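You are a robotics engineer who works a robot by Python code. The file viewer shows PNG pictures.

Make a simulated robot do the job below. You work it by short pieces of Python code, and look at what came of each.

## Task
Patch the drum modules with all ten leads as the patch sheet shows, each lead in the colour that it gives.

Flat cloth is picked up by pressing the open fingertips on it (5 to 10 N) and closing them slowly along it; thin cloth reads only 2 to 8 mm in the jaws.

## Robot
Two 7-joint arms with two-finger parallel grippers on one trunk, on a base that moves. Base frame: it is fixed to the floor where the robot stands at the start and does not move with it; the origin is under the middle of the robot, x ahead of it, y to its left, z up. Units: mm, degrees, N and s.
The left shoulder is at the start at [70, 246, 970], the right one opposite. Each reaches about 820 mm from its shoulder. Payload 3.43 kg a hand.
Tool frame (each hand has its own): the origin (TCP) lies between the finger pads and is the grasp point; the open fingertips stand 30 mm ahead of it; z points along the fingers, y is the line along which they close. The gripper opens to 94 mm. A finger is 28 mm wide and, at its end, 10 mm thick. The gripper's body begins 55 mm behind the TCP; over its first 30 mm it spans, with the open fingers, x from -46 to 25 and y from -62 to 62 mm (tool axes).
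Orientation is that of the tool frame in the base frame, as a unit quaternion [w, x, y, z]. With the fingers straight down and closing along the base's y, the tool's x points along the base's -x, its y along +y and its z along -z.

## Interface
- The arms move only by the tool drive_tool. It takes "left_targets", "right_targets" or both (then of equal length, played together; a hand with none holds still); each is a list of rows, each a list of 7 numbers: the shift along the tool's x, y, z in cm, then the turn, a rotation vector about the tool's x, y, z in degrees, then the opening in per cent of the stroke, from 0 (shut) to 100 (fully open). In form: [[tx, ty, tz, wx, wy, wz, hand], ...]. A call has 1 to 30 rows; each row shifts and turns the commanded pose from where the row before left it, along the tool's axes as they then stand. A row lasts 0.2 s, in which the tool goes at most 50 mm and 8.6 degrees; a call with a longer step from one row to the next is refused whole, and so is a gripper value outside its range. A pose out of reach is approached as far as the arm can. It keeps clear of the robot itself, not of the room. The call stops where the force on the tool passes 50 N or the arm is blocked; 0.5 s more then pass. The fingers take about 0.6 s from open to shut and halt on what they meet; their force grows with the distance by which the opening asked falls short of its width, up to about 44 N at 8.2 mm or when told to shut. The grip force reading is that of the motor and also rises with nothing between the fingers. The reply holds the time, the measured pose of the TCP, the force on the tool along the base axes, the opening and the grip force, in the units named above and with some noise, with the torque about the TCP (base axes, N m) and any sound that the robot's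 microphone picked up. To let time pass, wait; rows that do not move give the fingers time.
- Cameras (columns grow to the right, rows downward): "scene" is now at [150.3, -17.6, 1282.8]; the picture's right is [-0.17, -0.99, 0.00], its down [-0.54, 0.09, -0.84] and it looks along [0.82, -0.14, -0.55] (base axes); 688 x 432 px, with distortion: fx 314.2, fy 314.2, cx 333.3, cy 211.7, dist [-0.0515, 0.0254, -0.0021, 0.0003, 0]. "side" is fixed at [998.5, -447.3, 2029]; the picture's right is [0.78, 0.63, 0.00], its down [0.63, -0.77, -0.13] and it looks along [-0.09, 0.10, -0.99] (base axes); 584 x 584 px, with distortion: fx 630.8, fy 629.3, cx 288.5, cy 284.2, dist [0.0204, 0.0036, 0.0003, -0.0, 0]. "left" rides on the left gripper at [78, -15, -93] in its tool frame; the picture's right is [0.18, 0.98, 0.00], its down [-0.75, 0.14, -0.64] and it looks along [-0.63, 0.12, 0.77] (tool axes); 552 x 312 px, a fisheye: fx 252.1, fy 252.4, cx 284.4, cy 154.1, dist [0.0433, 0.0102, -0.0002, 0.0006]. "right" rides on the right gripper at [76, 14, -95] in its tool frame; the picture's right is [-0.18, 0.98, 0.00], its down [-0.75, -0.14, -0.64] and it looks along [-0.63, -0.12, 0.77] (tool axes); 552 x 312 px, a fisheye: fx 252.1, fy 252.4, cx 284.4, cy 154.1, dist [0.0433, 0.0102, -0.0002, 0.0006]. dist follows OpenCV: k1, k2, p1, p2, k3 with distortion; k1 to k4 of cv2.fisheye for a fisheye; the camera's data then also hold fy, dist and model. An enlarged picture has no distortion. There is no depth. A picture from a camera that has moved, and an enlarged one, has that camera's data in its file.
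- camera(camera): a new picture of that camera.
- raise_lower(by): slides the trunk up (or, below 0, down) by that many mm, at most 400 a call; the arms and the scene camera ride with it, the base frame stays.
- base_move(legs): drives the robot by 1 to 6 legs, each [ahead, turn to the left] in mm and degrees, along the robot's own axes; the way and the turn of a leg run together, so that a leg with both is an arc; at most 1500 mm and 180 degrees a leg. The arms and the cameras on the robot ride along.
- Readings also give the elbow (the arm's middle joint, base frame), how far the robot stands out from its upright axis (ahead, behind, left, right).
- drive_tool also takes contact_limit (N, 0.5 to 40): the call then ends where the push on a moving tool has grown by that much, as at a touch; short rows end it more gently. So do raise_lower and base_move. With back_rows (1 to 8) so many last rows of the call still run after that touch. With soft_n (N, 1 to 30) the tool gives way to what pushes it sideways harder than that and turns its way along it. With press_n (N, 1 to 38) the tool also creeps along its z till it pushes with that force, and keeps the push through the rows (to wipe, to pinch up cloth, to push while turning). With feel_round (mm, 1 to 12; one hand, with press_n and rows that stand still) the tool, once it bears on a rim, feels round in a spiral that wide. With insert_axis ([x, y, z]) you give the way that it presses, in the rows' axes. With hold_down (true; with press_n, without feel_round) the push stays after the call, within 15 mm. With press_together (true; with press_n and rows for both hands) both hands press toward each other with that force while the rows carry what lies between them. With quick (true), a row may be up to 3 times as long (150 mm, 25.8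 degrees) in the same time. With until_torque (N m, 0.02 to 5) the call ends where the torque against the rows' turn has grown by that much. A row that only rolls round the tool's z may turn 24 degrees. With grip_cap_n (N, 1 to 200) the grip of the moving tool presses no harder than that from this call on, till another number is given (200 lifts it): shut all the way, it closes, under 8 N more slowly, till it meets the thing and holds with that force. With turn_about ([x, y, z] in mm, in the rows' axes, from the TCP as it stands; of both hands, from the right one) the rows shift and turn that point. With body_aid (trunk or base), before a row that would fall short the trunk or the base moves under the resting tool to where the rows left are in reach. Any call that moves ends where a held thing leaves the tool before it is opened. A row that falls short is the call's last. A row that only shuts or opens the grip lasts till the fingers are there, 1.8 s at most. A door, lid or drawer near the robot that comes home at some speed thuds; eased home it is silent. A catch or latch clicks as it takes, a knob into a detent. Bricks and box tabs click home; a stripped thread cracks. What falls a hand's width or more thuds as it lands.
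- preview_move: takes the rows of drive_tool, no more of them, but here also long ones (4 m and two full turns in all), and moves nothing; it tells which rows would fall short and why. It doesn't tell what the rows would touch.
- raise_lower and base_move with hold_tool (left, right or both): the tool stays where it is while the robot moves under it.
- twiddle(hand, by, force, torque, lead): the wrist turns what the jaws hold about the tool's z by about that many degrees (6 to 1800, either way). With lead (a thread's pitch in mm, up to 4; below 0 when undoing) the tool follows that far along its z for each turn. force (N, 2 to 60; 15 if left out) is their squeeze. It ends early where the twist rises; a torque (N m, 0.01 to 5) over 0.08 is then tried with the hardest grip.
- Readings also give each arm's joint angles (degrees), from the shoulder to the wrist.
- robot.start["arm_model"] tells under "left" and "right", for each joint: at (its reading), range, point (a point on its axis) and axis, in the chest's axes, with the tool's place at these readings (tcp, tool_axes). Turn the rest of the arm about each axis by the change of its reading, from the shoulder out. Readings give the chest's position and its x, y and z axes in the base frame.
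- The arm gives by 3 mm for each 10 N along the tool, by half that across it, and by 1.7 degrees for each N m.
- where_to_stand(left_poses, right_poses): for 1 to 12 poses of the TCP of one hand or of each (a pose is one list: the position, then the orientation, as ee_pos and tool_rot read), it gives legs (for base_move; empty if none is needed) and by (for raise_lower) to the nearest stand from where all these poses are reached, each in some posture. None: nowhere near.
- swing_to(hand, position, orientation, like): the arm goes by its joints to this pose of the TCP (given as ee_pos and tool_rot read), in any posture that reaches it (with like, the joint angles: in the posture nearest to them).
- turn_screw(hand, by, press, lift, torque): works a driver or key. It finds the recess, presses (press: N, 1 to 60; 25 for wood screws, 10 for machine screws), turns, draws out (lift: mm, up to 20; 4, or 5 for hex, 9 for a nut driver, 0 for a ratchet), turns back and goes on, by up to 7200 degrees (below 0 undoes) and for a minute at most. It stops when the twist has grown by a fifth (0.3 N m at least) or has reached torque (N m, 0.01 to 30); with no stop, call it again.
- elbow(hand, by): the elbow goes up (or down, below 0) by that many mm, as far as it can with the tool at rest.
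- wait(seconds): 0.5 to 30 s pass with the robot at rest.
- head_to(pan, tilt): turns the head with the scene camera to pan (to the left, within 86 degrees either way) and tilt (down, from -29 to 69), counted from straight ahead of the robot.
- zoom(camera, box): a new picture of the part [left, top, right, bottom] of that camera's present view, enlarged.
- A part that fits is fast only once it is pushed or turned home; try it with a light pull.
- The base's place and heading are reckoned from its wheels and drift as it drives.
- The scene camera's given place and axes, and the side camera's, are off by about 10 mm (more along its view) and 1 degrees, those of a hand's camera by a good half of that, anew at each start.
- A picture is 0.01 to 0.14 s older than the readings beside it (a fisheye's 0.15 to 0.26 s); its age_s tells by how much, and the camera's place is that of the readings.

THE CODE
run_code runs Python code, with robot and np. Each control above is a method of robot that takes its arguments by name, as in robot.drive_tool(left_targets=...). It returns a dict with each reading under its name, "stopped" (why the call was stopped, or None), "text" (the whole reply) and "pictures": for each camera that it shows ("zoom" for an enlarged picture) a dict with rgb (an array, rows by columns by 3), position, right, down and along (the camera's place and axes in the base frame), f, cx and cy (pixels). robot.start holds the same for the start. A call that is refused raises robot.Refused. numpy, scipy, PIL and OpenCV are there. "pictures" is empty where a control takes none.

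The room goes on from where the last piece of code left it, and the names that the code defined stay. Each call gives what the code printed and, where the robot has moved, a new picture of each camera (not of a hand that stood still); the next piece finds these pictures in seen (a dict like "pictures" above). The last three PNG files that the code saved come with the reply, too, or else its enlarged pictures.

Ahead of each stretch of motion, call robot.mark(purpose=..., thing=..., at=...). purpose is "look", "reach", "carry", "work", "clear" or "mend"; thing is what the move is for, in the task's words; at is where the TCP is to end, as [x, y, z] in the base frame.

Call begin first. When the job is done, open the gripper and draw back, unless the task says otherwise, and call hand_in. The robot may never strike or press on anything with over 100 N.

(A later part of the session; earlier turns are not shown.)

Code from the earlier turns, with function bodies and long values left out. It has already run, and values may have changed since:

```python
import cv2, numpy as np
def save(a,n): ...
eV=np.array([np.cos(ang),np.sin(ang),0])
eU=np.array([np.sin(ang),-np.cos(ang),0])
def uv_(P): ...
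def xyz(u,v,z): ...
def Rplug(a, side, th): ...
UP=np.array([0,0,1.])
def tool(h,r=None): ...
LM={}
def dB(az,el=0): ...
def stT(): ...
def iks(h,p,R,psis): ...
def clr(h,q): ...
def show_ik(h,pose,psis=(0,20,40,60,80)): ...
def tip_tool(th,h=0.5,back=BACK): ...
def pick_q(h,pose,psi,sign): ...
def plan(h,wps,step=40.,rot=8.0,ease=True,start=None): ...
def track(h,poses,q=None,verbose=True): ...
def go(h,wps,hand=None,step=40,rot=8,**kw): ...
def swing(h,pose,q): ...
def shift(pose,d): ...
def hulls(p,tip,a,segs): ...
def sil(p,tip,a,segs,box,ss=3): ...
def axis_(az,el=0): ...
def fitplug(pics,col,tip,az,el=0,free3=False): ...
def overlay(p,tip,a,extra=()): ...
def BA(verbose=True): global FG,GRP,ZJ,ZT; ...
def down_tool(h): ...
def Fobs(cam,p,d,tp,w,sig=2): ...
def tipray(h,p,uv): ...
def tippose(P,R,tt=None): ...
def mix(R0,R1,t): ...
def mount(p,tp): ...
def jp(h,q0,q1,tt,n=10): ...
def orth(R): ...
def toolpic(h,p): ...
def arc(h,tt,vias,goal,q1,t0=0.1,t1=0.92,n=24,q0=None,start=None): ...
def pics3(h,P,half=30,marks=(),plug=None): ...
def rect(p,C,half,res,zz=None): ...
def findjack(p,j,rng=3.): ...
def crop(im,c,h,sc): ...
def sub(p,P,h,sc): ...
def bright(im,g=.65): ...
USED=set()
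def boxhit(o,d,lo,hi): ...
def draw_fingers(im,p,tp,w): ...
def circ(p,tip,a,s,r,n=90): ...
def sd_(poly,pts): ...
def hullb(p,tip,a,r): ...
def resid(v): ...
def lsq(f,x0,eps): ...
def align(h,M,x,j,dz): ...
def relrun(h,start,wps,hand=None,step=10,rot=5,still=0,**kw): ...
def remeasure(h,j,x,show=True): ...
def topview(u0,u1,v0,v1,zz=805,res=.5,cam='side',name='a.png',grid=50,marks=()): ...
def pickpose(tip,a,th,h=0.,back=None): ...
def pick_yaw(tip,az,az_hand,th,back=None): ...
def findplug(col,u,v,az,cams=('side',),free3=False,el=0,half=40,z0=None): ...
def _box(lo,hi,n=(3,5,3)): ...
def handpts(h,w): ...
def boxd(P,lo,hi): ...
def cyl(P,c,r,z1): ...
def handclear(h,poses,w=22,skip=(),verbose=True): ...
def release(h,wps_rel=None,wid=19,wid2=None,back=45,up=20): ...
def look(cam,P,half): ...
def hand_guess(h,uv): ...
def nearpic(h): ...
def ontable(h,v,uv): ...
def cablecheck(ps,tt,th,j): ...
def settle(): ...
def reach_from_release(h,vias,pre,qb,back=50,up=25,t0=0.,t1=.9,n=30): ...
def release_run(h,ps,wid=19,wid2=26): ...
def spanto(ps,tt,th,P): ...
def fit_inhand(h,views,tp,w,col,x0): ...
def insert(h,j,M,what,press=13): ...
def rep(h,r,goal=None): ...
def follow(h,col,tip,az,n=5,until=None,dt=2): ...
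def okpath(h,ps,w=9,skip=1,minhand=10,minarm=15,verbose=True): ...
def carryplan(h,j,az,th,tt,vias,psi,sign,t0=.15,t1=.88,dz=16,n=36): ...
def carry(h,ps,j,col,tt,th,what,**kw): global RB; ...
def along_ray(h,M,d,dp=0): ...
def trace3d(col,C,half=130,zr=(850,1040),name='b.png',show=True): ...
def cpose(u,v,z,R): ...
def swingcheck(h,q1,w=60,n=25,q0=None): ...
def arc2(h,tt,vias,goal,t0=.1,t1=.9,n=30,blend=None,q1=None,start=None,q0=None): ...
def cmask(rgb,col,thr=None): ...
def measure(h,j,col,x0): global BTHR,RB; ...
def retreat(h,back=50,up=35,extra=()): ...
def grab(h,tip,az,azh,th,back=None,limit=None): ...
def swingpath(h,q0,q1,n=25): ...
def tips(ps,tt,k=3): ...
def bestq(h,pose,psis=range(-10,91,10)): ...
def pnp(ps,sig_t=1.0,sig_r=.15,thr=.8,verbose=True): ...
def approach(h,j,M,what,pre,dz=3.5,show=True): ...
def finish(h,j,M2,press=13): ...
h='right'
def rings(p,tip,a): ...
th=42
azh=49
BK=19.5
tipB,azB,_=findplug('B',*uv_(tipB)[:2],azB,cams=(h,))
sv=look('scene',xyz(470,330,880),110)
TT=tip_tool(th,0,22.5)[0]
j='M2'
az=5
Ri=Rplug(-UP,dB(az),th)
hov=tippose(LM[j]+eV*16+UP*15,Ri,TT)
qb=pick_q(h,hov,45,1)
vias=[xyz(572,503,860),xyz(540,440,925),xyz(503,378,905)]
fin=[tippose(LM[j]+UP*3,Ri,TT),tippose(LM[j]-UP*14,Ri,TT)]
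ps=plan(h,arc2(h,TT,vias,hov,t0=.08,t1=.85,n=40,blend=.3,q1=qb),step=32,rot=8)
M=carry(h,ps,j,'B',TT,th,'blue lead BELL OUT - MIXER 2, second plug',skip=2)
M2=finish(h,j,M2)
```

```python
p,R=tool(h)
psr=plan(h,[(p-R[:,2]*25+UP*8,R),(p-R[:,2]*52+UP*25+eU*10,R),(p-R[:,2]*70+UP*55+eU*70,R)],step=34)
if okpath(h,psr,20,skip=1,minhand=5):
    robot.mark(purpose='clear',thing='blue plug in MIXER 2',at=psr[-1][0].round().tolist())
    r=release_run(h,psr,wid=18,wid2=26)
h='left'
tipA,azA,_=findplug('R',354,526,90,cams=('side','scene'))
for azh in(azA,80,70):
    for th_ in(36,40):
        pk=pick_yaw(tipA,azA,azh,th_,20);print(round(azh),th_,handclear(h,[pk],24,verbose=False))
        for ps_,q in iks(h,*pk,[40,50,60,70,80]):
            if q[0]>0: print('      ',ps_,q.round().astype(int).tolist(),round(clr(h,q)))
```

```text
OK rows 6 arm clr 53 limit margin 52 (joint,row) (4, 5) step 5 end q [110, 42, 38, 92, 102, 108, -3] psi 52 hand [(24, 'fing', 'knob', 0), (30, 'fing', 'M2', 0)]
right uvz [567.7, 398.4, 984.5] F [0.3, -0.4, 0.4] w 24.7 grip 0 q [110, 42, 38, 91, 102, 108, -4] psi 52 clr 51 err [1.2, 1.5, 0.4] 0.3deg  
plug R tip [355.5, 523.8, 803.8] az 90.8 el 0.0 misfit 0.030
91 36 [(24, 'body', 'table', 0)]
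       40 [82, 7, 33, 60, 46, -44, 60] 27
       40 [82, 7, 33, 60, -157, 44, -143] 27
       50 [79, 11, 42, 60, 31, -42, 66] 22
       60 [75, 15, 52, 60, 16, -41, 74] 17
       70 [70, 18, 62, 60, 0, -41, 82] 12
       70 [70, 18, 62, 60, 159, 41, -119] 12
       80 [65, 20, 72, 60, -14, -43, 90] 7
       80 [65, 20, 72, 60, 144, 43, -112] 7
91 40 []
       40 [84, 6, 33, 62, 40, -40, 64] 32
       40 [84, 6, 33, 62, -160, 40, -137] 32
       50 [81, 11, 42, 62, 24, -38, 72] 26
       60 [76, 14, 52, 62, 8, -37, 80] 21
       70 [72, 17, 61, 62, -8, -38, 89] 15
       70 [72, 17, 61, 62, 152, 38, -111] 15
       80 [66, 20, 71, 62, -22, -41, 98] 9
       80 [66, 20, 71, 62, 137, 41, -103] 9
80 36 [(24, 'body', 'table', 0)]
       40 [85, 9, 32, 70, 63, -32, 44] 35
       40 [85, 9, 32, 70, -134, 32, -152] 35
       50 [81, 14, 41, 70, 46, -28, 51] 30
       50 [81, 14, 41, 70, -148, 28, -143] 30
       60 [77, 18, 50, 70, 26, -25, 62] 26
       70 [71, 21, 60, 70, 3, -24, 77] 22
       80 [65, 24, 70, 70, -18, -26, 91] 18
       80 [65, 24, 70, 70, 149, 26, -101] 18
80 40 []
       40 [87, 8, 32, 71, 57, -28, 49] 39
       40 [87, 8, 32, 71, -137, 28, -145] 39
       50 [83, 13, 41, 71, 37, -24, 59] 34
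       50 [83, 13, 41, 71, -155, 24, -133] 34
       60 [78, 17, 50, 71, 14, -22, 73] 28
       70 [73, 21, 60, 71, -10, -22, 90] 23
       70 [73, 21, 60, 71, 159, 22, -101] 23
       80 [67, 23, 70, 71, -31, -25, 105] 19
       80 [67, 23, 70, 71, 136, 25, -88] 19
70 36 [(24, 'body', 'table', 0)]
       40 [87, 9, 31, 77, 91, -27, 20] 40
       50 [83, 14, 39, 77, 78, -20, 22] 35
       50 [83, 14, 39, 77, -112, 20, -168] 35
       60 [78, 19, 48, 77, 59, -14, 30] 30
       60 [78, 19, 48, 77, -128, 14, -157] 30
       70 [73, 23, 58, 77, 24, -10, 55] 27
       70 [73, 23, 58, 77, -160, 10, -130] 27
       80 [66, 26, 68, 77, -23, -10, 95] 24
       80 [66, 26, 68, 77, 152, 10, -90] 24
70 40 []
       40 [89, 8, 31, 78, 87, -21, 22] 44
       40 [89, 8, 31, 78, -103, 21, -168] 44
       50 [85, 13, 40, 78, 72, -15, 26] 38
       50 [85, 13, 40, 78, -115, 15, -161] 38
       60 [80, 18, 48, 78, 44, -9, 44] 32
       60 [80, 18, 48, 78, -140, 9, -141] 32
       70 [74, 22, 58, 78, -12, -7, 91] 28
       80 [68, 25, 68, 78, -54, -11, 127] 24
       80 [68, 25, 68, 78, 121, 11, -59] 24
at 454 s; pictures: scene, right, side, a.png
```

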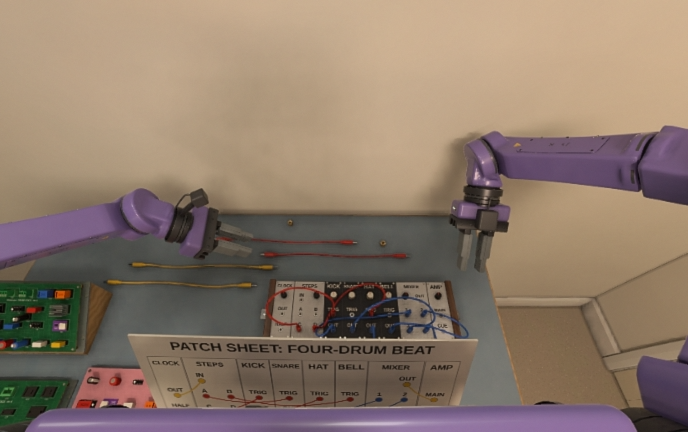

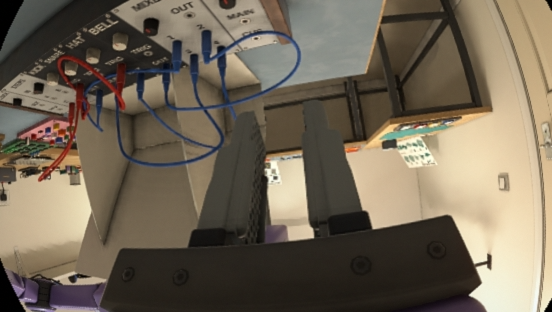

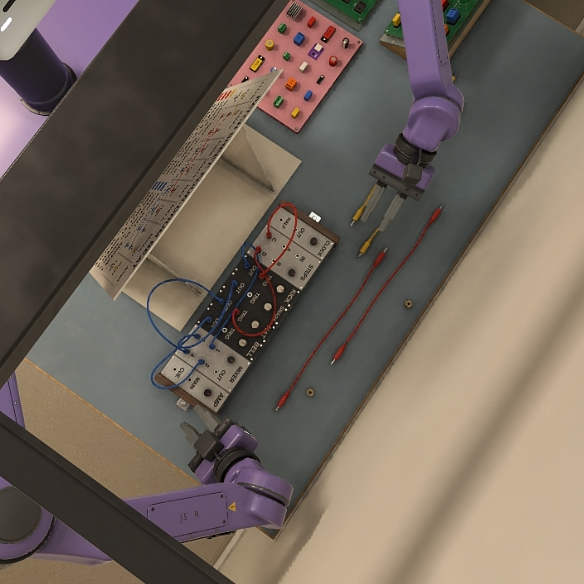

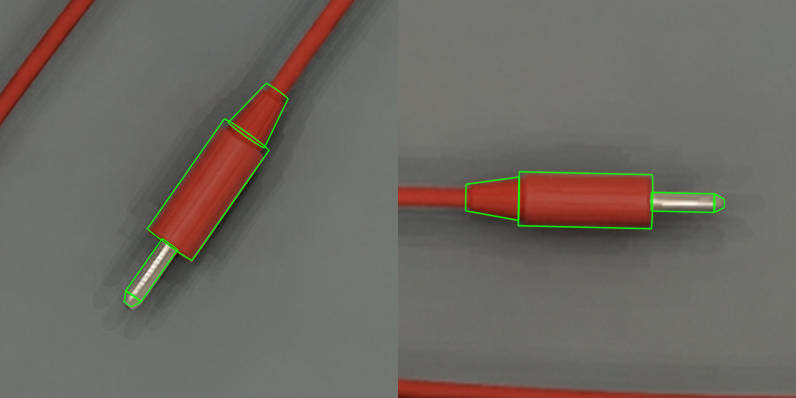

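```python
th=39;azh=80;BK=21
pk=pick_yaw(tipA,azA,azh,th,BK);pre=shift(pk,UP*24)
for psi in(70,73):
    q2=pick_q(h,pre,psi,1);print(q2.round());swingcheck(h,q2,24);track(h,plan(h,[pk],start=pre,step=10),q=q2)
```

```text
[ 76.  23.  60.  76. 158.  21. -98.]
swing: arm clr 32 hand [] tcp [[90, 438, 960], [109, 461, 941], [136, 482, 922], [170, 500, 903], [210, 513, 885], [256, 520, 868], [306, 522, 854]]
   ([306, 522, 850], 70, [75, 23, 60, 75, 158, 21, -99], 1, 31)
   ([306, 522, 842], 70, [74, 22, 60, 73, 160, 22, -102], 2, 28)
   ([306, 522, 834], 70, [73, 21, 60, 72, 161, 22, -104], 2, 25)
   ([306, 522, 830], 70, [73, 21, 60, 71, 162, 22, -105], 1, 23)
   ([306, 522, 830], 70, [73, 21, 60, 71, 162, 22, -105], 1, 23)
rows 4 worst clearance 23 max joint step 2
[ 74.  24.  63.  76. 150.  22. -94.]
swing: arm clr 31 hand [] tcp [[90, 438, 960], [108, 462, 941], [134, 483, 921], [168, 501, 902], [209, 513, 884], [255, 521, 868], [306, 522, 854]]
   ([306, 522, 850], 73, [74, 24, 63, 75, 151, 22, -95], 1, 29)
   ([306, 522, 842], 73, [73, 23, 63, 73, 153, 22, -97], 2, 26)
   ([306, 522, 834], 73, [71, 22, 63, 72, 154, 23, -99], 2, 23)
   ([306, 522, 830], 73, [71, 22, 63, 71, 155, 23, -100], 1, 22)
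   ([306, 522, 830], 73, [71, 22, 63, 71, 155, 23, -100], 1, 22)
rows 4 worst clearance 22 max joint step 2
at 454 s; pictures: none, as the robot has not moved
```

```python
robot.mark(purpose='reach',thing='red lead A - SNARE TRIG, first plug',at=pk[0].round().tolist())
r=swing(h,pre,pick_q(h,pre,73,1));settle()
tipB,azB,_=findplug('R',*uv_(tipA)[:2],azA,cams=(h,))
```

```text
left uvz [305.8, 522.9, 855.1] F [0.5, 0.4, 0.3] w 24.6 grip 0 q [73, 25, 64, 75, 146, 23, -91] psi 75 clr 29 err [-0.4, 0.9, 0.8] 0.2deg  
plug R tip [355.9, 522.1, 803.8] az 90.9 el 0.0 misfit 0.019
at 456 s; pictures: scene, left, side, a.png
```

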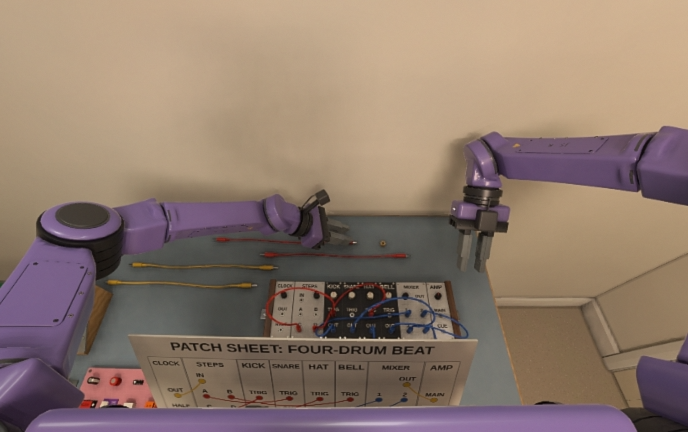

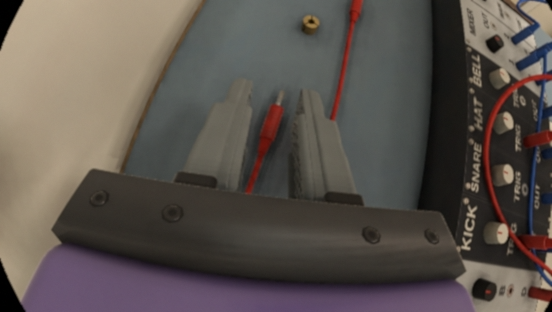

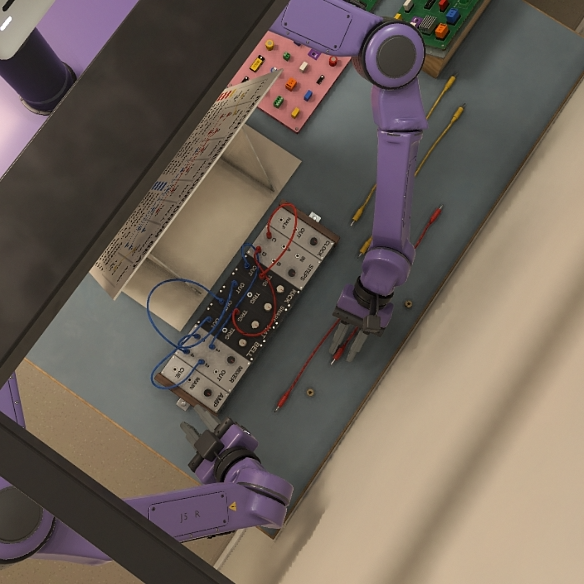

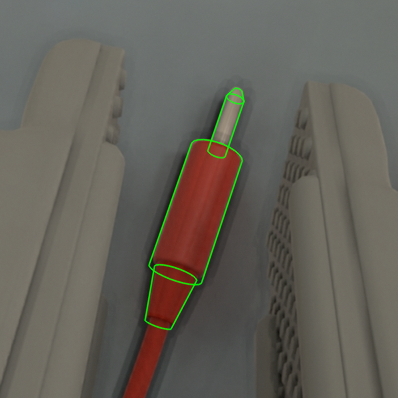

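```python
TT=grab(h,tipB,azB,azh,th,back=BK);print(TT)
Qr=trace3d('R',xyz(225,320,920),half=110,zr=(850,1030),name='b.png')
```

```text
hand clearance (mm, part, thing, row): [(29, 'body', 'table', 0)]
left uvz [307.2, 521.1, 831.0] F [-0.2, 0.3, -0.4] w 24.6 grip 0 q [68, 23, 69, 71, 142, 24, -92] psi 79 clr 19  
left uvz [308.2, 520.4, 829.1] F [-0.9, -0.2, 2.6] w 8.6 grip 44 q [67, 23, 69, 71, 142, 24, -93] psi 79 clr 18  
corner [323.4 522.3 800.5] grip 44.2
[11.91194349  0.         54.0535067 ]
at 460 s; pictures: scene, left, side, b.png, a.png
```

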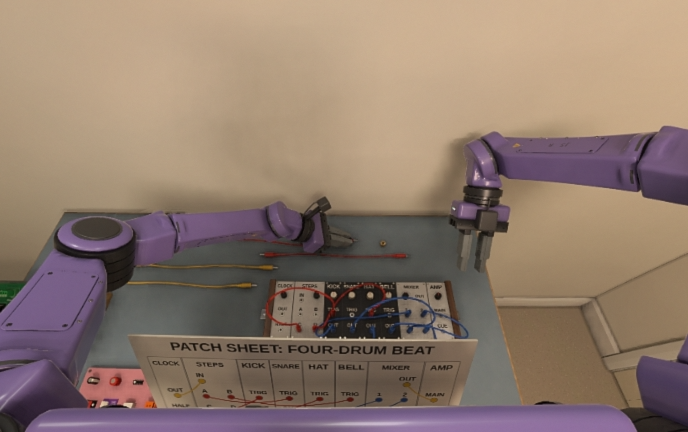

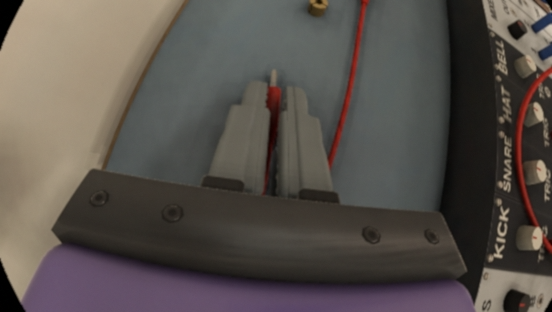

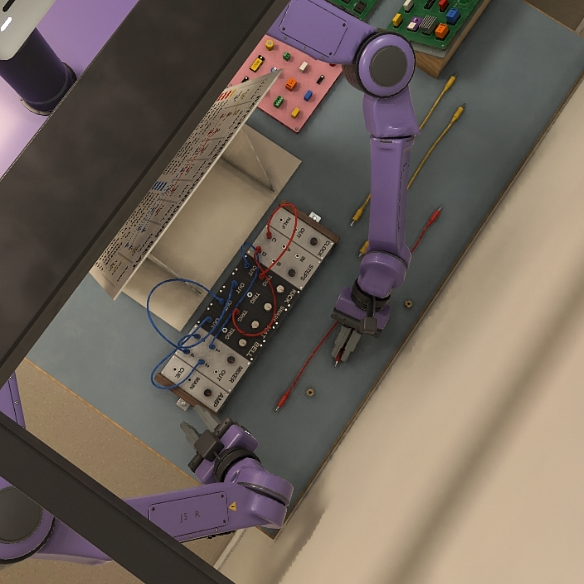

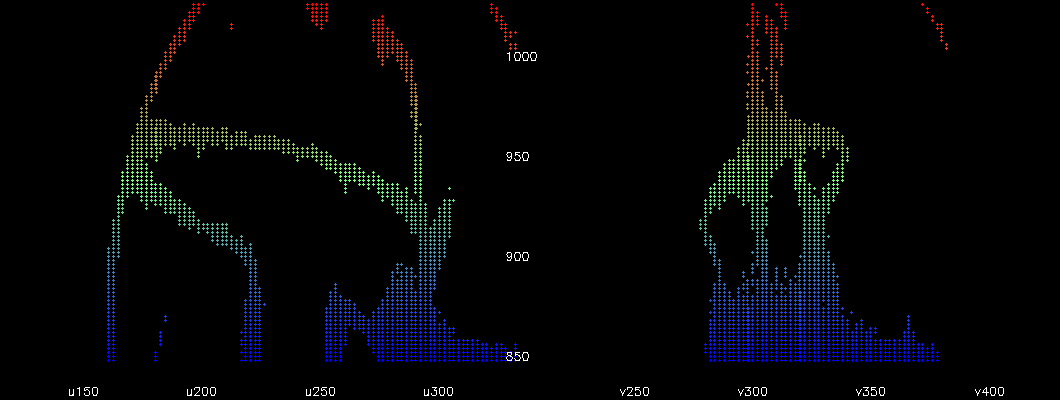

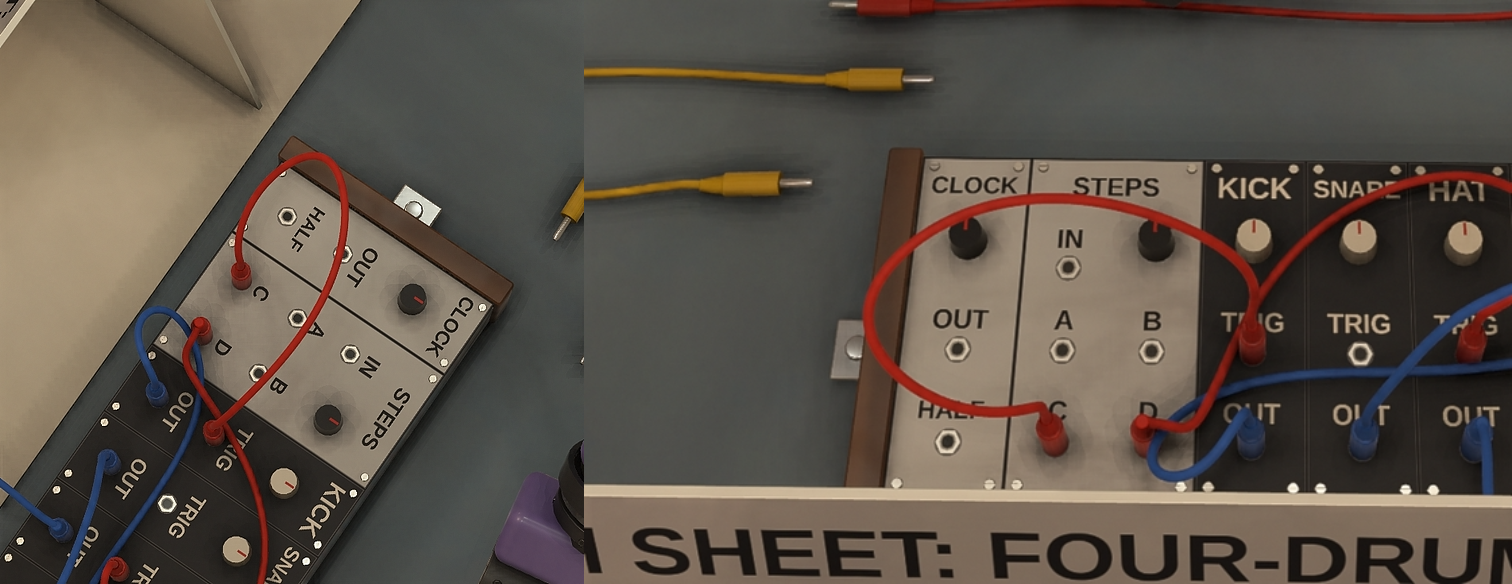

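```python
j='A';az=-3
Ri=Rplug(-UP,dB(az),th);hov=tippose(LM[j]+eV*8+UP*12,Ri,TT);qb=pick_q(h,hov,45,1)
vias=[xyz(345,520,845),xyz(288,480,900),xyz(245,415,905),xyz(224,362,880)]
fin=[tippose(LM[j]+UP*3,Ri,TT),tippose(LM[j]-UP*14,Ri,TT)]
for bl,t0,t1 in((None,.1,.85),(.3,.12,.88),(.6,.12,.88)):
    ps=plan(h,arc2(h,TT,vias,hov,t0=t0,t1=t1,n=40,blend=bl,q1=qb),step=34,rot=7.5);okpath(h,ps,skip=2);spanto(ps,TT,th,xyz(13,528,804));track(h,ps+fin)
handclear(h,fin,9)
```

```text
NOT OK rows 19 arm clr 26 limit margin 1 (joint,row) (5, 17) step 13 end q [113, -11, 17, 90, 163, 70, 1] psi 13 hand [(22, 'fing', 'knob', 16), (27, 'fing', 'case', 16)]
cable span [294, 288, 284, 281, 278, 277, 277, 278, 279, 281, 283, 286, 290, 293, 294, 294, 295, 302, 307, 307]
   ([306, 519, 847], 78, [70, 25, 67, 75, 141, 23, -89], 4, 26)
   ([283, 496, 908], 51, [100, 20, 41, 93, 152, 15, -57], 9, 75)
   ([262, 477, 943], 33, [117, 10, 30, 98, 160, 24, -38], 6, 98)
   ([249, 456, 954], 22, [123, 0, 25, 96, 162, 40, -25], 6, 100)
   ([238, 431, 959], 16, [123, -6, 22, 92, 162, 58, -14], 6, 87)
   ([227, 405, 946], 12, [118, -11, 18, 86, 162, 74, -7], 5, 75)
   ([221, 353, 907], 13, [113, -11, 17, 90, 163, 70, 1], 3, 92)
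   ([221, 345, 881], 15, [109, -11, 17, 88, 163, 67, 3], 3, 85)
rows 21 worst clearance 26 max joint step 13
OK rows 19 arm clr 26 limit margin 6 (joint,row) (5, 18) step 11 end q [112, -8, 20, 90, 158, 70, 5] psi 18 hand [(22, 'fing', 'knob', 16), (27, 'fing', 'case', 16)]
cable span [294, 287, 281, 276, 272, 271, 270, 271, 272, 274, 277, 281, 285, 289, 291, 292, 295, 302, 307, 307]
   ([306, 519, 847], 78, [70, 25, 67, 75, 141, 23, -89], 4, 26)
   ([275, 495, 912], 58, [96, 26, 48, 92, 145, 22, -60], 9, 71)
   ([252, 476, 942], 43, [111, 19, 36, 96, 151, 32, -42], 5, 92)
   ([239, 453, 952], 34, [117, 11, 31, 94, 152, 46, -27], 5, 88)
   ([231, 428, 957], 25, [119, 2, 26, 91, 155, 60, -16], 5, 81)
   ([223, 401, 943], 19, [116, -5, 22, 87, 155, 73, -5], 4, 78)
   ([221, 353, 907], 18, [112, -8, 20, 90, 158, 70, 5], 3, 91)
   ([221, 345, 881], 18, [108, -9, 19, 88, 159, 67, 5], 3, 83)
rows 21 worst clearance 26 max joint step 11
OK rows 19 arm clr 26 limit margin 9 (joint,row) (5, 18) step 8 end q [111, -6, 22, 90, 155, 71, 7] psi 21 hand [(20, 'cam', 'wall', 6), (22, 'fing', 'knob', 16), (27, 'fing', 'case', 16)]
cable span [294, 286, 279, 273, 269, 267, 266, 266, 267, 269, 273, 277, 282, 285, 288, 290, 294, 302, 307, 307]
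   ([305, 519, 847], 78, [70, 25, 67, 75, 141, 23, -89], 5, 26)
   ([271, 497, 912], 63, [91, 29, 53, 89, 144, 30, -66], 7, 67)
   ([247, 479, 940], 52, [103, 25, 43, 90, 145, 43, -48], 6, 76)
   ([234, 455, 950], 43, [110, 18, 37, 90, 145, 55, -32], 5, 69)
   ([226, 430, 955], 34, [113, 9, 32, 88, 147, 67, -18], 5, 68)
   ([221, 401, 942], 25, [113, 0, 26, 86, 150, 75, -4], 5, 73)
   ([221, 353, 907], 21, [111, -6, 22, 90, 155, 71, 7], 3, 89)
   ([221, 345, 881], 21, [107, -7, 21, 88, 156, 68, 7], 3, 82)
rows 21 worst clearance 26 max joint step 8
hand clearance (mm, part, thing, row): [(1, 'fing', 'case', 1), (12, 'fing', 'knob', 1), (24, 'fing', 'C', 1)]
at 460 s; pictures: none, as the robot has not moved
```

```python
vias=[xyz(346,518,845),xyz(296,475,900),xyz(252,412,905),xyz(225,362,880)]
ps=plan(h,arc2(h,TT,vias,hov,t0=.12,t1=.88,n=40,blend=.55,q1=qb),step=32,rot=7.5)
M=carry(h,ps,j,'R',TT,th,'red lead A - SNARE TRIG, first plug',skip=2)
```

```text
OK rows 20 arm clr 26 limit margin 8 (joint,row) (5, 19) step 9 end q [111, -7, 21, 90, 156, 70, 6] psi 19 hand [(22, 'fing', 'knob', 17), (27, 'cam', 'wall', 7), (27, 'fing', 'case', 17)]
left uvz [220.5, 352.0, 905.9] F [-0.3, -0.1, 0.3] w 8.5 grip 44 q [107, 2, 30, 90, 141, 72, 14] psi 32 clr 81 err [-0.3, -0.9, -1.4] 0.3deg  
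pnp ['A', 'B', 'CLK', 'HALF', 'IN', 'A', 'B'] [0.36, -1.12, -1.1, -0.09, 0.04, -0.06] rms 0.47
pnp ['CLK', 'HALF', 'A', 'B'] [0.31, -0.09, 0.37, -0.0, -0.0, -0.0] rms 0.37
in hand: tip [12.2, -1.3, 56.2] pitch 39.5 yaw -1.8 score 41.1 free 5.1
tip minus jack (u,v,z) [-1.49, 6.95, 8.8] lean u,v deg [-1.6, 0.4] | tool by jacks minus reading [-0.2, 1.1, 0.2]
at 465 s; pictures: scene, left, side, a.png
```

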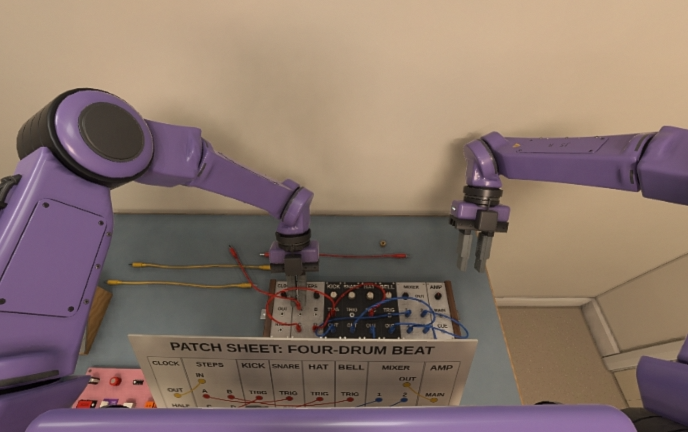

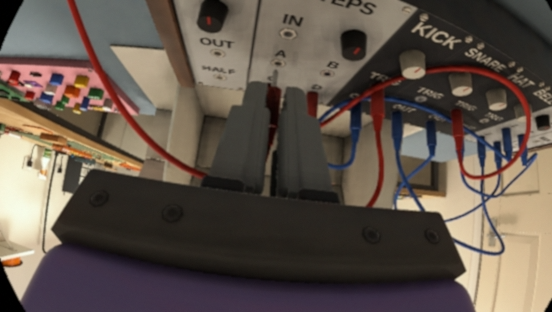

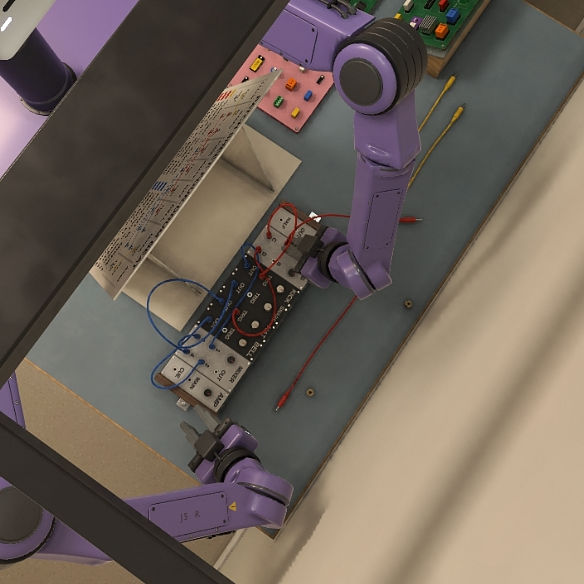

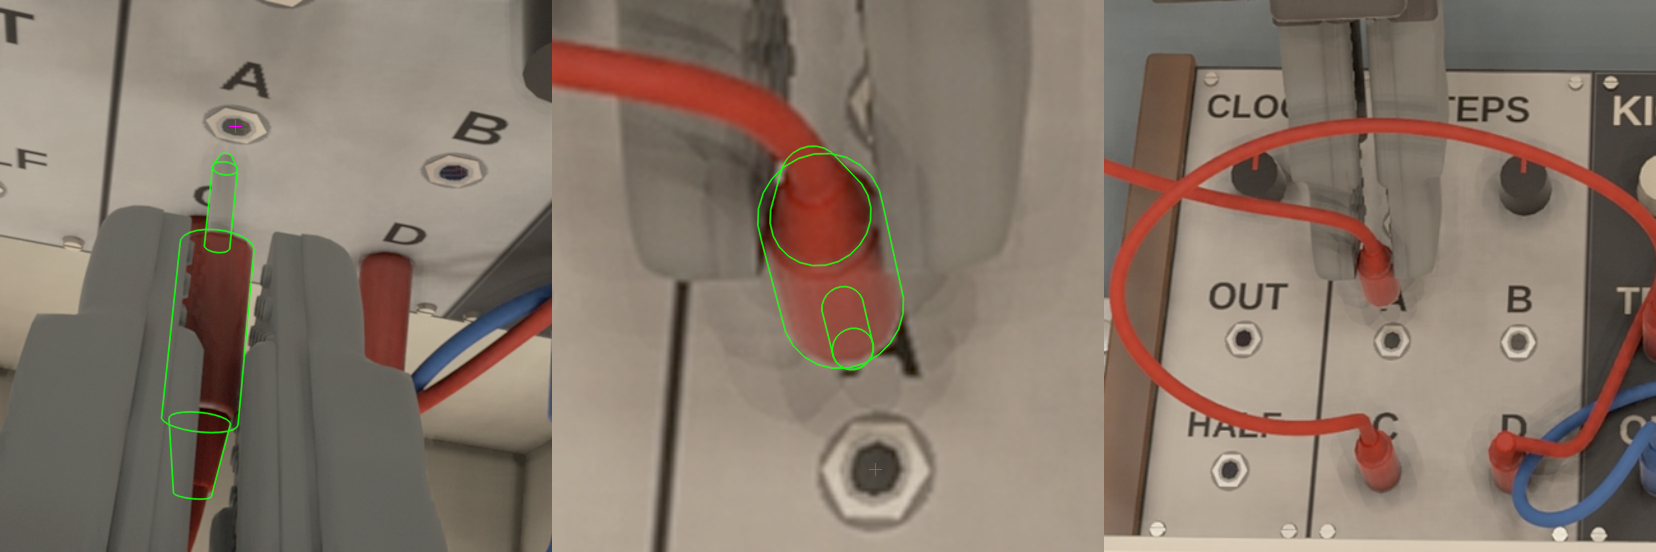

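```python
M2=approach(h,j,M,'red plug into STEPS A',[],show=False)
M2=finish(h,j,M2);print(USED)
im=topview(-60,200,400,580,res=.3,cam='scene',name='b.png')
```

```text
left uvz [221.7, 345.7, 900.0] F [0.6, -0.2, -0.3] w 8.5 grip 44 q [106, 3, 30, 91, 142, 70, 14] psi 33 clr 80  
tip minus jack [-0.14, 0.26, 3.14] lean [-0.1, 0.1] | by jacks minus reading [-1.6, 1.0, 0.0]
left uvz [219.3, 346.4, 880.5] F [-0.4, 0.4, 1.2] w 8.5 grip 44 q [101, 2, 30, 84, 140, 75, 11] psi 34 clr 71 ['the left tool went since the first touch: [1.4, 0.1, -7.4]', 'heard: snap', 'stopped in row 3 (left hand): it sank and bears again, or is held from two sides; the commanded pose is now th'] STOPPED
472.1
tip minus jack [-0.29, -1.25, -14.47] lean [-0.1, -3.4] | by jacks minus reading [1.0, 1.9, 0.2]
{'A', 'M3', 'M4', 'SO', 'KO', 'D', 'BO', 'M1', 'HO', 'C', 'M2', 'HT', 'KT'}
at 473 s; pictures: scene, left, side, a.png, b.png
```

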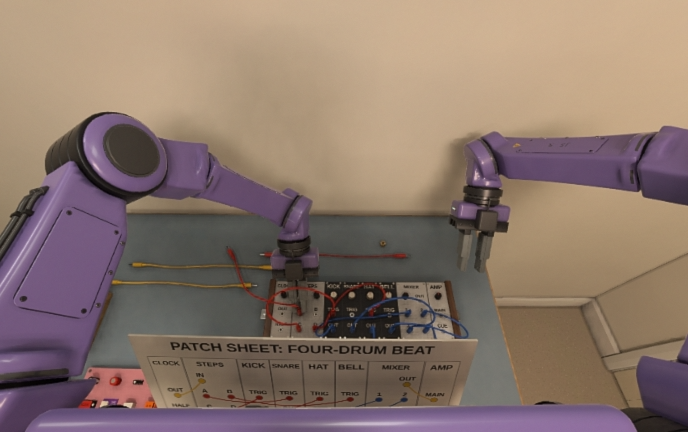

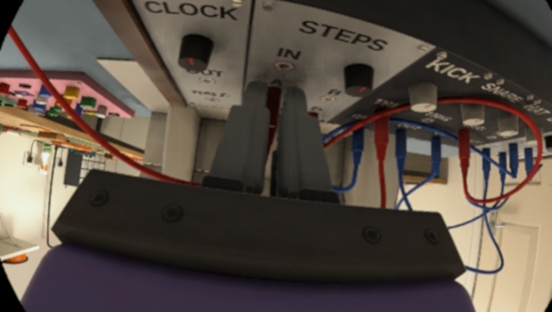

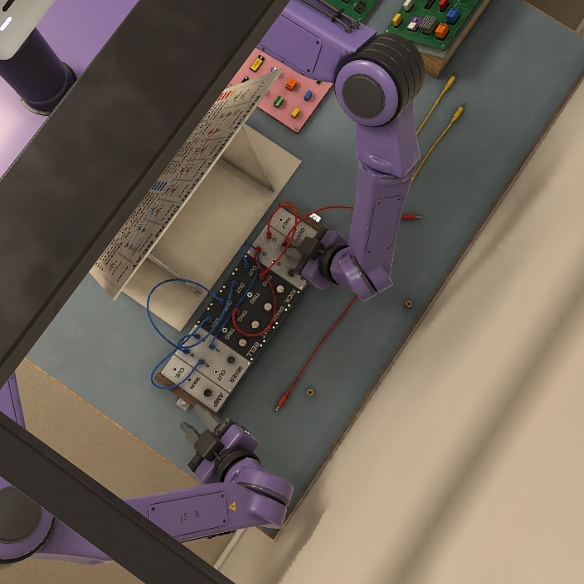

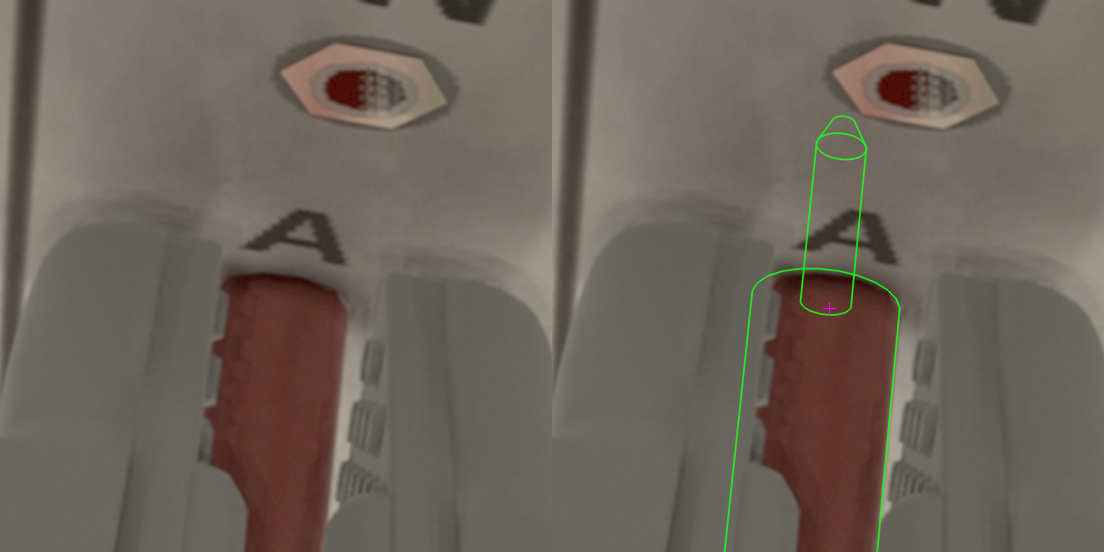

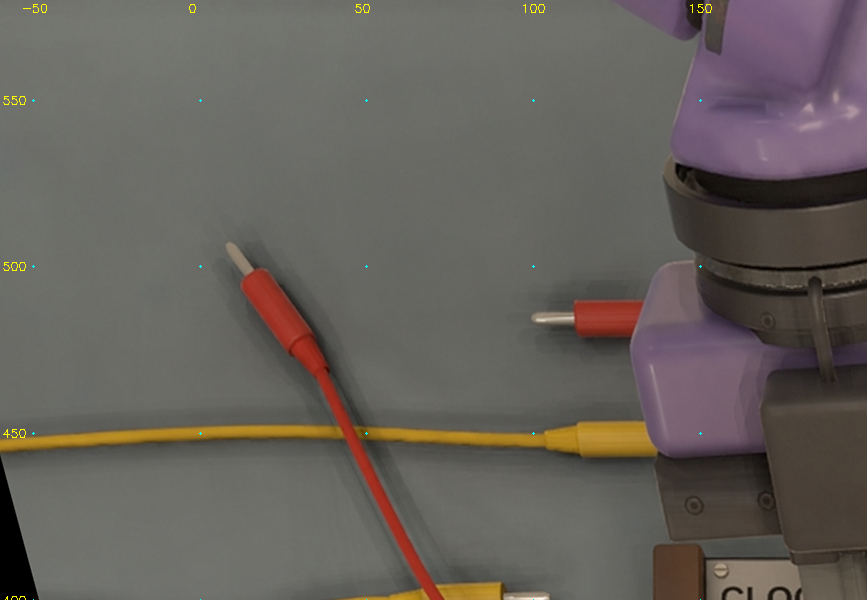

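```python
tipA,azA,_=findplug('R',8,507,-37,cams=('scene',))
th=37;azh=-30;BK=20.5
pk=pick_yaw(tipA,azA,azh,th,BK);handclear(h,[pk],24);show_ik(h,pk,(20,35,50))
p,R=tool(h)
psr=plan(h,[(p-R[:,2]*25+eV*3,R),(p-R[:,2]*50+eV*25+UP*5,R),(p-R[:,2]*60+eV*45+UP*45,R)],step=32);qr=track(h,psr,verbose=False);handclear(h,psr,18,skip=('A',));print(qr.round())
for psi,dz in((33,90),):
    via=shift(pk,UP*dz);q2=pick_q(h,via,psi,1);print(q2.round());swingcheck(h,q2,24,q0=qr);track(h,plan(h,[pk],start=via),q=q2,verbose=False)
```

```text
plug R tip [5.5, 505.9, 803.8] az -36.2 el 0.0 misfit 0.026
hand clearance (mm, part, thing, row): [(26, 'body', 'table', 0), (27, 'body', 'case', 0)]
  psi 20 [97, 4, 13, 107, -126, -80, 15] clear 57
  psi 20 [97, 4, 13, 107, 9, 80, 149] clear 57
  psi 35 [94, 16, 21, 107, -130, -86, 7] clear 57
  psi 35 [94, 16, 21, 107, 0, 86, 136] clear 57
  psi 50 [88, 28, 31, 107, -135, -92, -2] clear 57
  psi 50 [88, 28, 31, 107, -9, 92, 123] clear 57
rows 5 worst clearance 22 max joint step 6
hand clearance (mm, part, thing, row): [(4, 'wrist', 'wall', 4), (12, 'fing', 'case', 0), (12, 'fing', 'knob', 0), (23, 'cam', 'wall', 4)]
[107.   1.  30.  71. 137.  98.  -2.]
[112.  18.  20. 122.   6.  85. 134.]
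swing: arm clr 22 hand [(4, 'wrist', 'wall', 0), (22, 'cam', 'wall', 0)] tcp [[216, 432, 969], [129, 422, 940], [57, 426, 928], [8, 440, 924], [-12, 458, 922], [-2, 469, 920], [34, 465, 920]]
rows 4 worst clearance 57 max joint step 6
at 476 s; pictures: a.png
```

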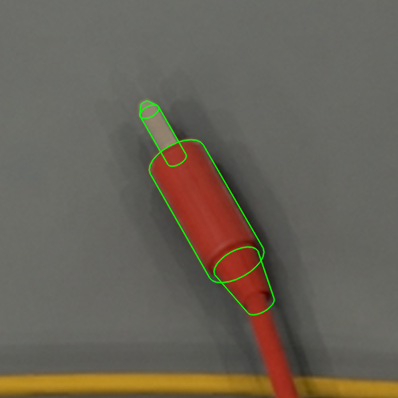

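```python
psr=plan(h,[(p-R[:,2]*25+eV*3,R),(p-R[:,2]*50+eV*10+UP*8,R),(p-R[:,2]*55+eV*12+UP*48,R)],step=32);qr=track(h,psr,verbose=False);res=handclear(h,psr,18,skip=('A',))
via=shift(pk,UP*95);q2=pick_q(h,via,33,1);swingcheck(h,q2,24,q0=qr)
if okpath(h,psr,20,skip=1,minhand=12):
    robot.mark(purpose='clear',thing='red plug in STEPS A',at=psr[-1][0].round().tolist())
    r=release_run(h,psr,wid=18,wid2=26)
    if not r['stopped']:
        robot.mark(purpose='reach',thing='red lead A - SNARE TRIG, second plug',at=pk[0].round().tolist())
        r=swing(h,via,q2)
        tipA,azA,_=findplug('R',*(uv_(tipA)[:2]+[-4,-3]),azA,cams=(h,));pk=pick_yaw(tipA,azA,azh,th,BK)
```

```text
rows 5 worst clearance 59 max joint step 5
hand clearance (mm, part, thing, row): [(9, 'fing', 'case', 0), (12, 'fing', 'knob', 0)]
swing: arm clr 59 hand [] tcp [[216, 396, 969], [135, 391, 940], [66, 401, 927], [19, 421, 922], [-2, 443, 922], [4, 460, 922], [34, 465, 925]]
OK rows 5 arm clr 59 limit margin 24 (joint,row) (5, 1) step 5 end q [110, 4, 32, 82, 138, 90, 5] psi 33 hand [(16, 'fing', 'knob', 0), (25, 'fing', 'A', 0), (27, 'fing', 'case', 0)]
left uvz [215.5, 395.7, 970.7] F [0.8, -0.5, -0.1] w 24.5 grip 0 q [111, 4, 31, 82, 139, 90, 4] psi 32 clr 58 err [-0.7, -0.1, 2.0] 0.1deg  
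left uvz [34.5, 465.2, 928.1] F [-0.4, 0.0, 0.7] w 24.5 grip 0 q [112, 20, 21, 123, 6, 86, 132] psi 35 clr 78 err [0.8, 0.6, 3.4] 0.3deg  
plug R tip [2.3, 502.1, 803.8] az -36.0 el 0.0 misfit 0.024
at 483 s; pictures: scene, left, side, a.png
```

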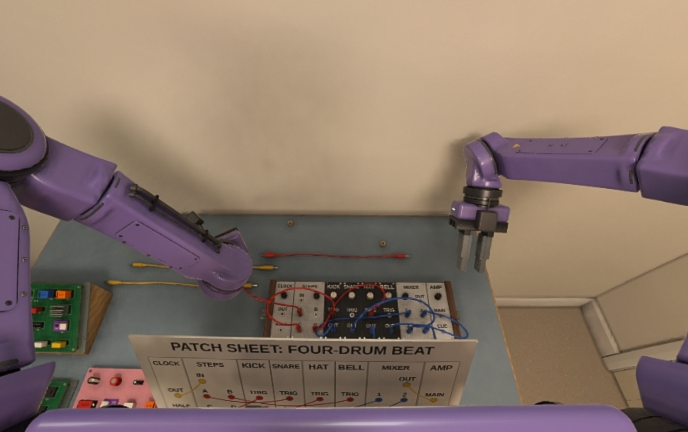

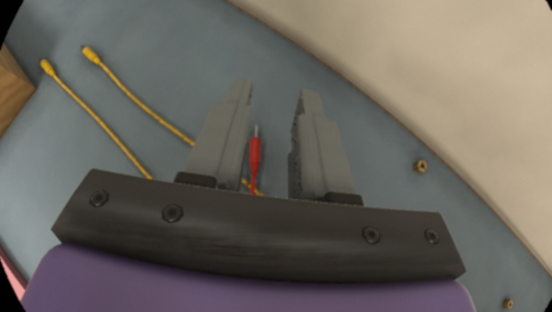

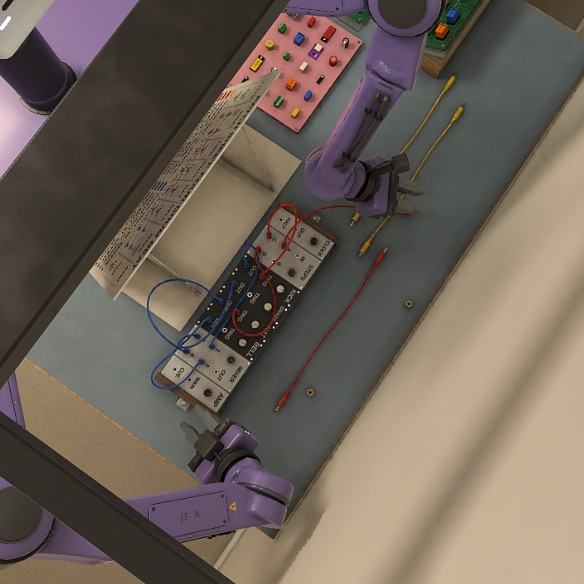

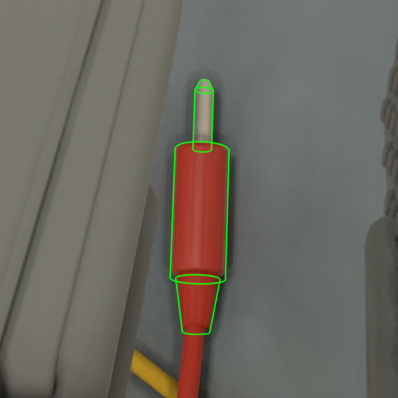

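```python
r=go(h,[shift(pk,UP*20)],hand=26,step=34);settle()
tipB,azB,_=findplug('R',*uv_(tipA)[:2],azA,cams=(h,))
if np.linalg.norm(tipB-tipA)<5 and abs(azB-azA)<5:
    TT=grab(h,tipB,azB,azh,th,back=BK);print(TT)
    sv=look('scene',xyz(320,330,880),120);save(bright(cv2.resize(sv['rgb'],None,fx=1.3,fy=1.3,interpolation=cv2.INTER_CUBIC)),'b.png')
```

```text
left uvz [30.2, 460.3, 849.1] F [0.8, 0.1, 0.1] w 24.5 grip 0 q [97, 17, 20, 111, -1, 88, 136] psi 34 clr 70 err [-0.2, -0.6, -0.6] 0.5deg  
plug R tip [-2.1, 500.3, 803.8] az -36.1 el 0.0 misfit 0.022
hand clearance (mm, part, thing, row): [(26, 'body', 'table', 0), (30, 'body', 'case', 0)]
left uvz [25.3, 457.5, 829.1] F [0.2, 1.9, 5.9] w 24.5 grip 0 q [94, 17, 20, 107, -2, 87, 137] psi 34 clr 56  
left uvz [25.7, 457.7, 829.1] F [0.8, -1.4, 2.5] w 7.7 grip 44 q [94, 17, 20, 108, -2, 87, 137] psi 34 clr 56  
corner [ 18.5 472.9 800.5] grip 44.1
[10.75579585  0.         54.54384998]
at 492 s; pictures: scene, left, side, a.png, b.png
```

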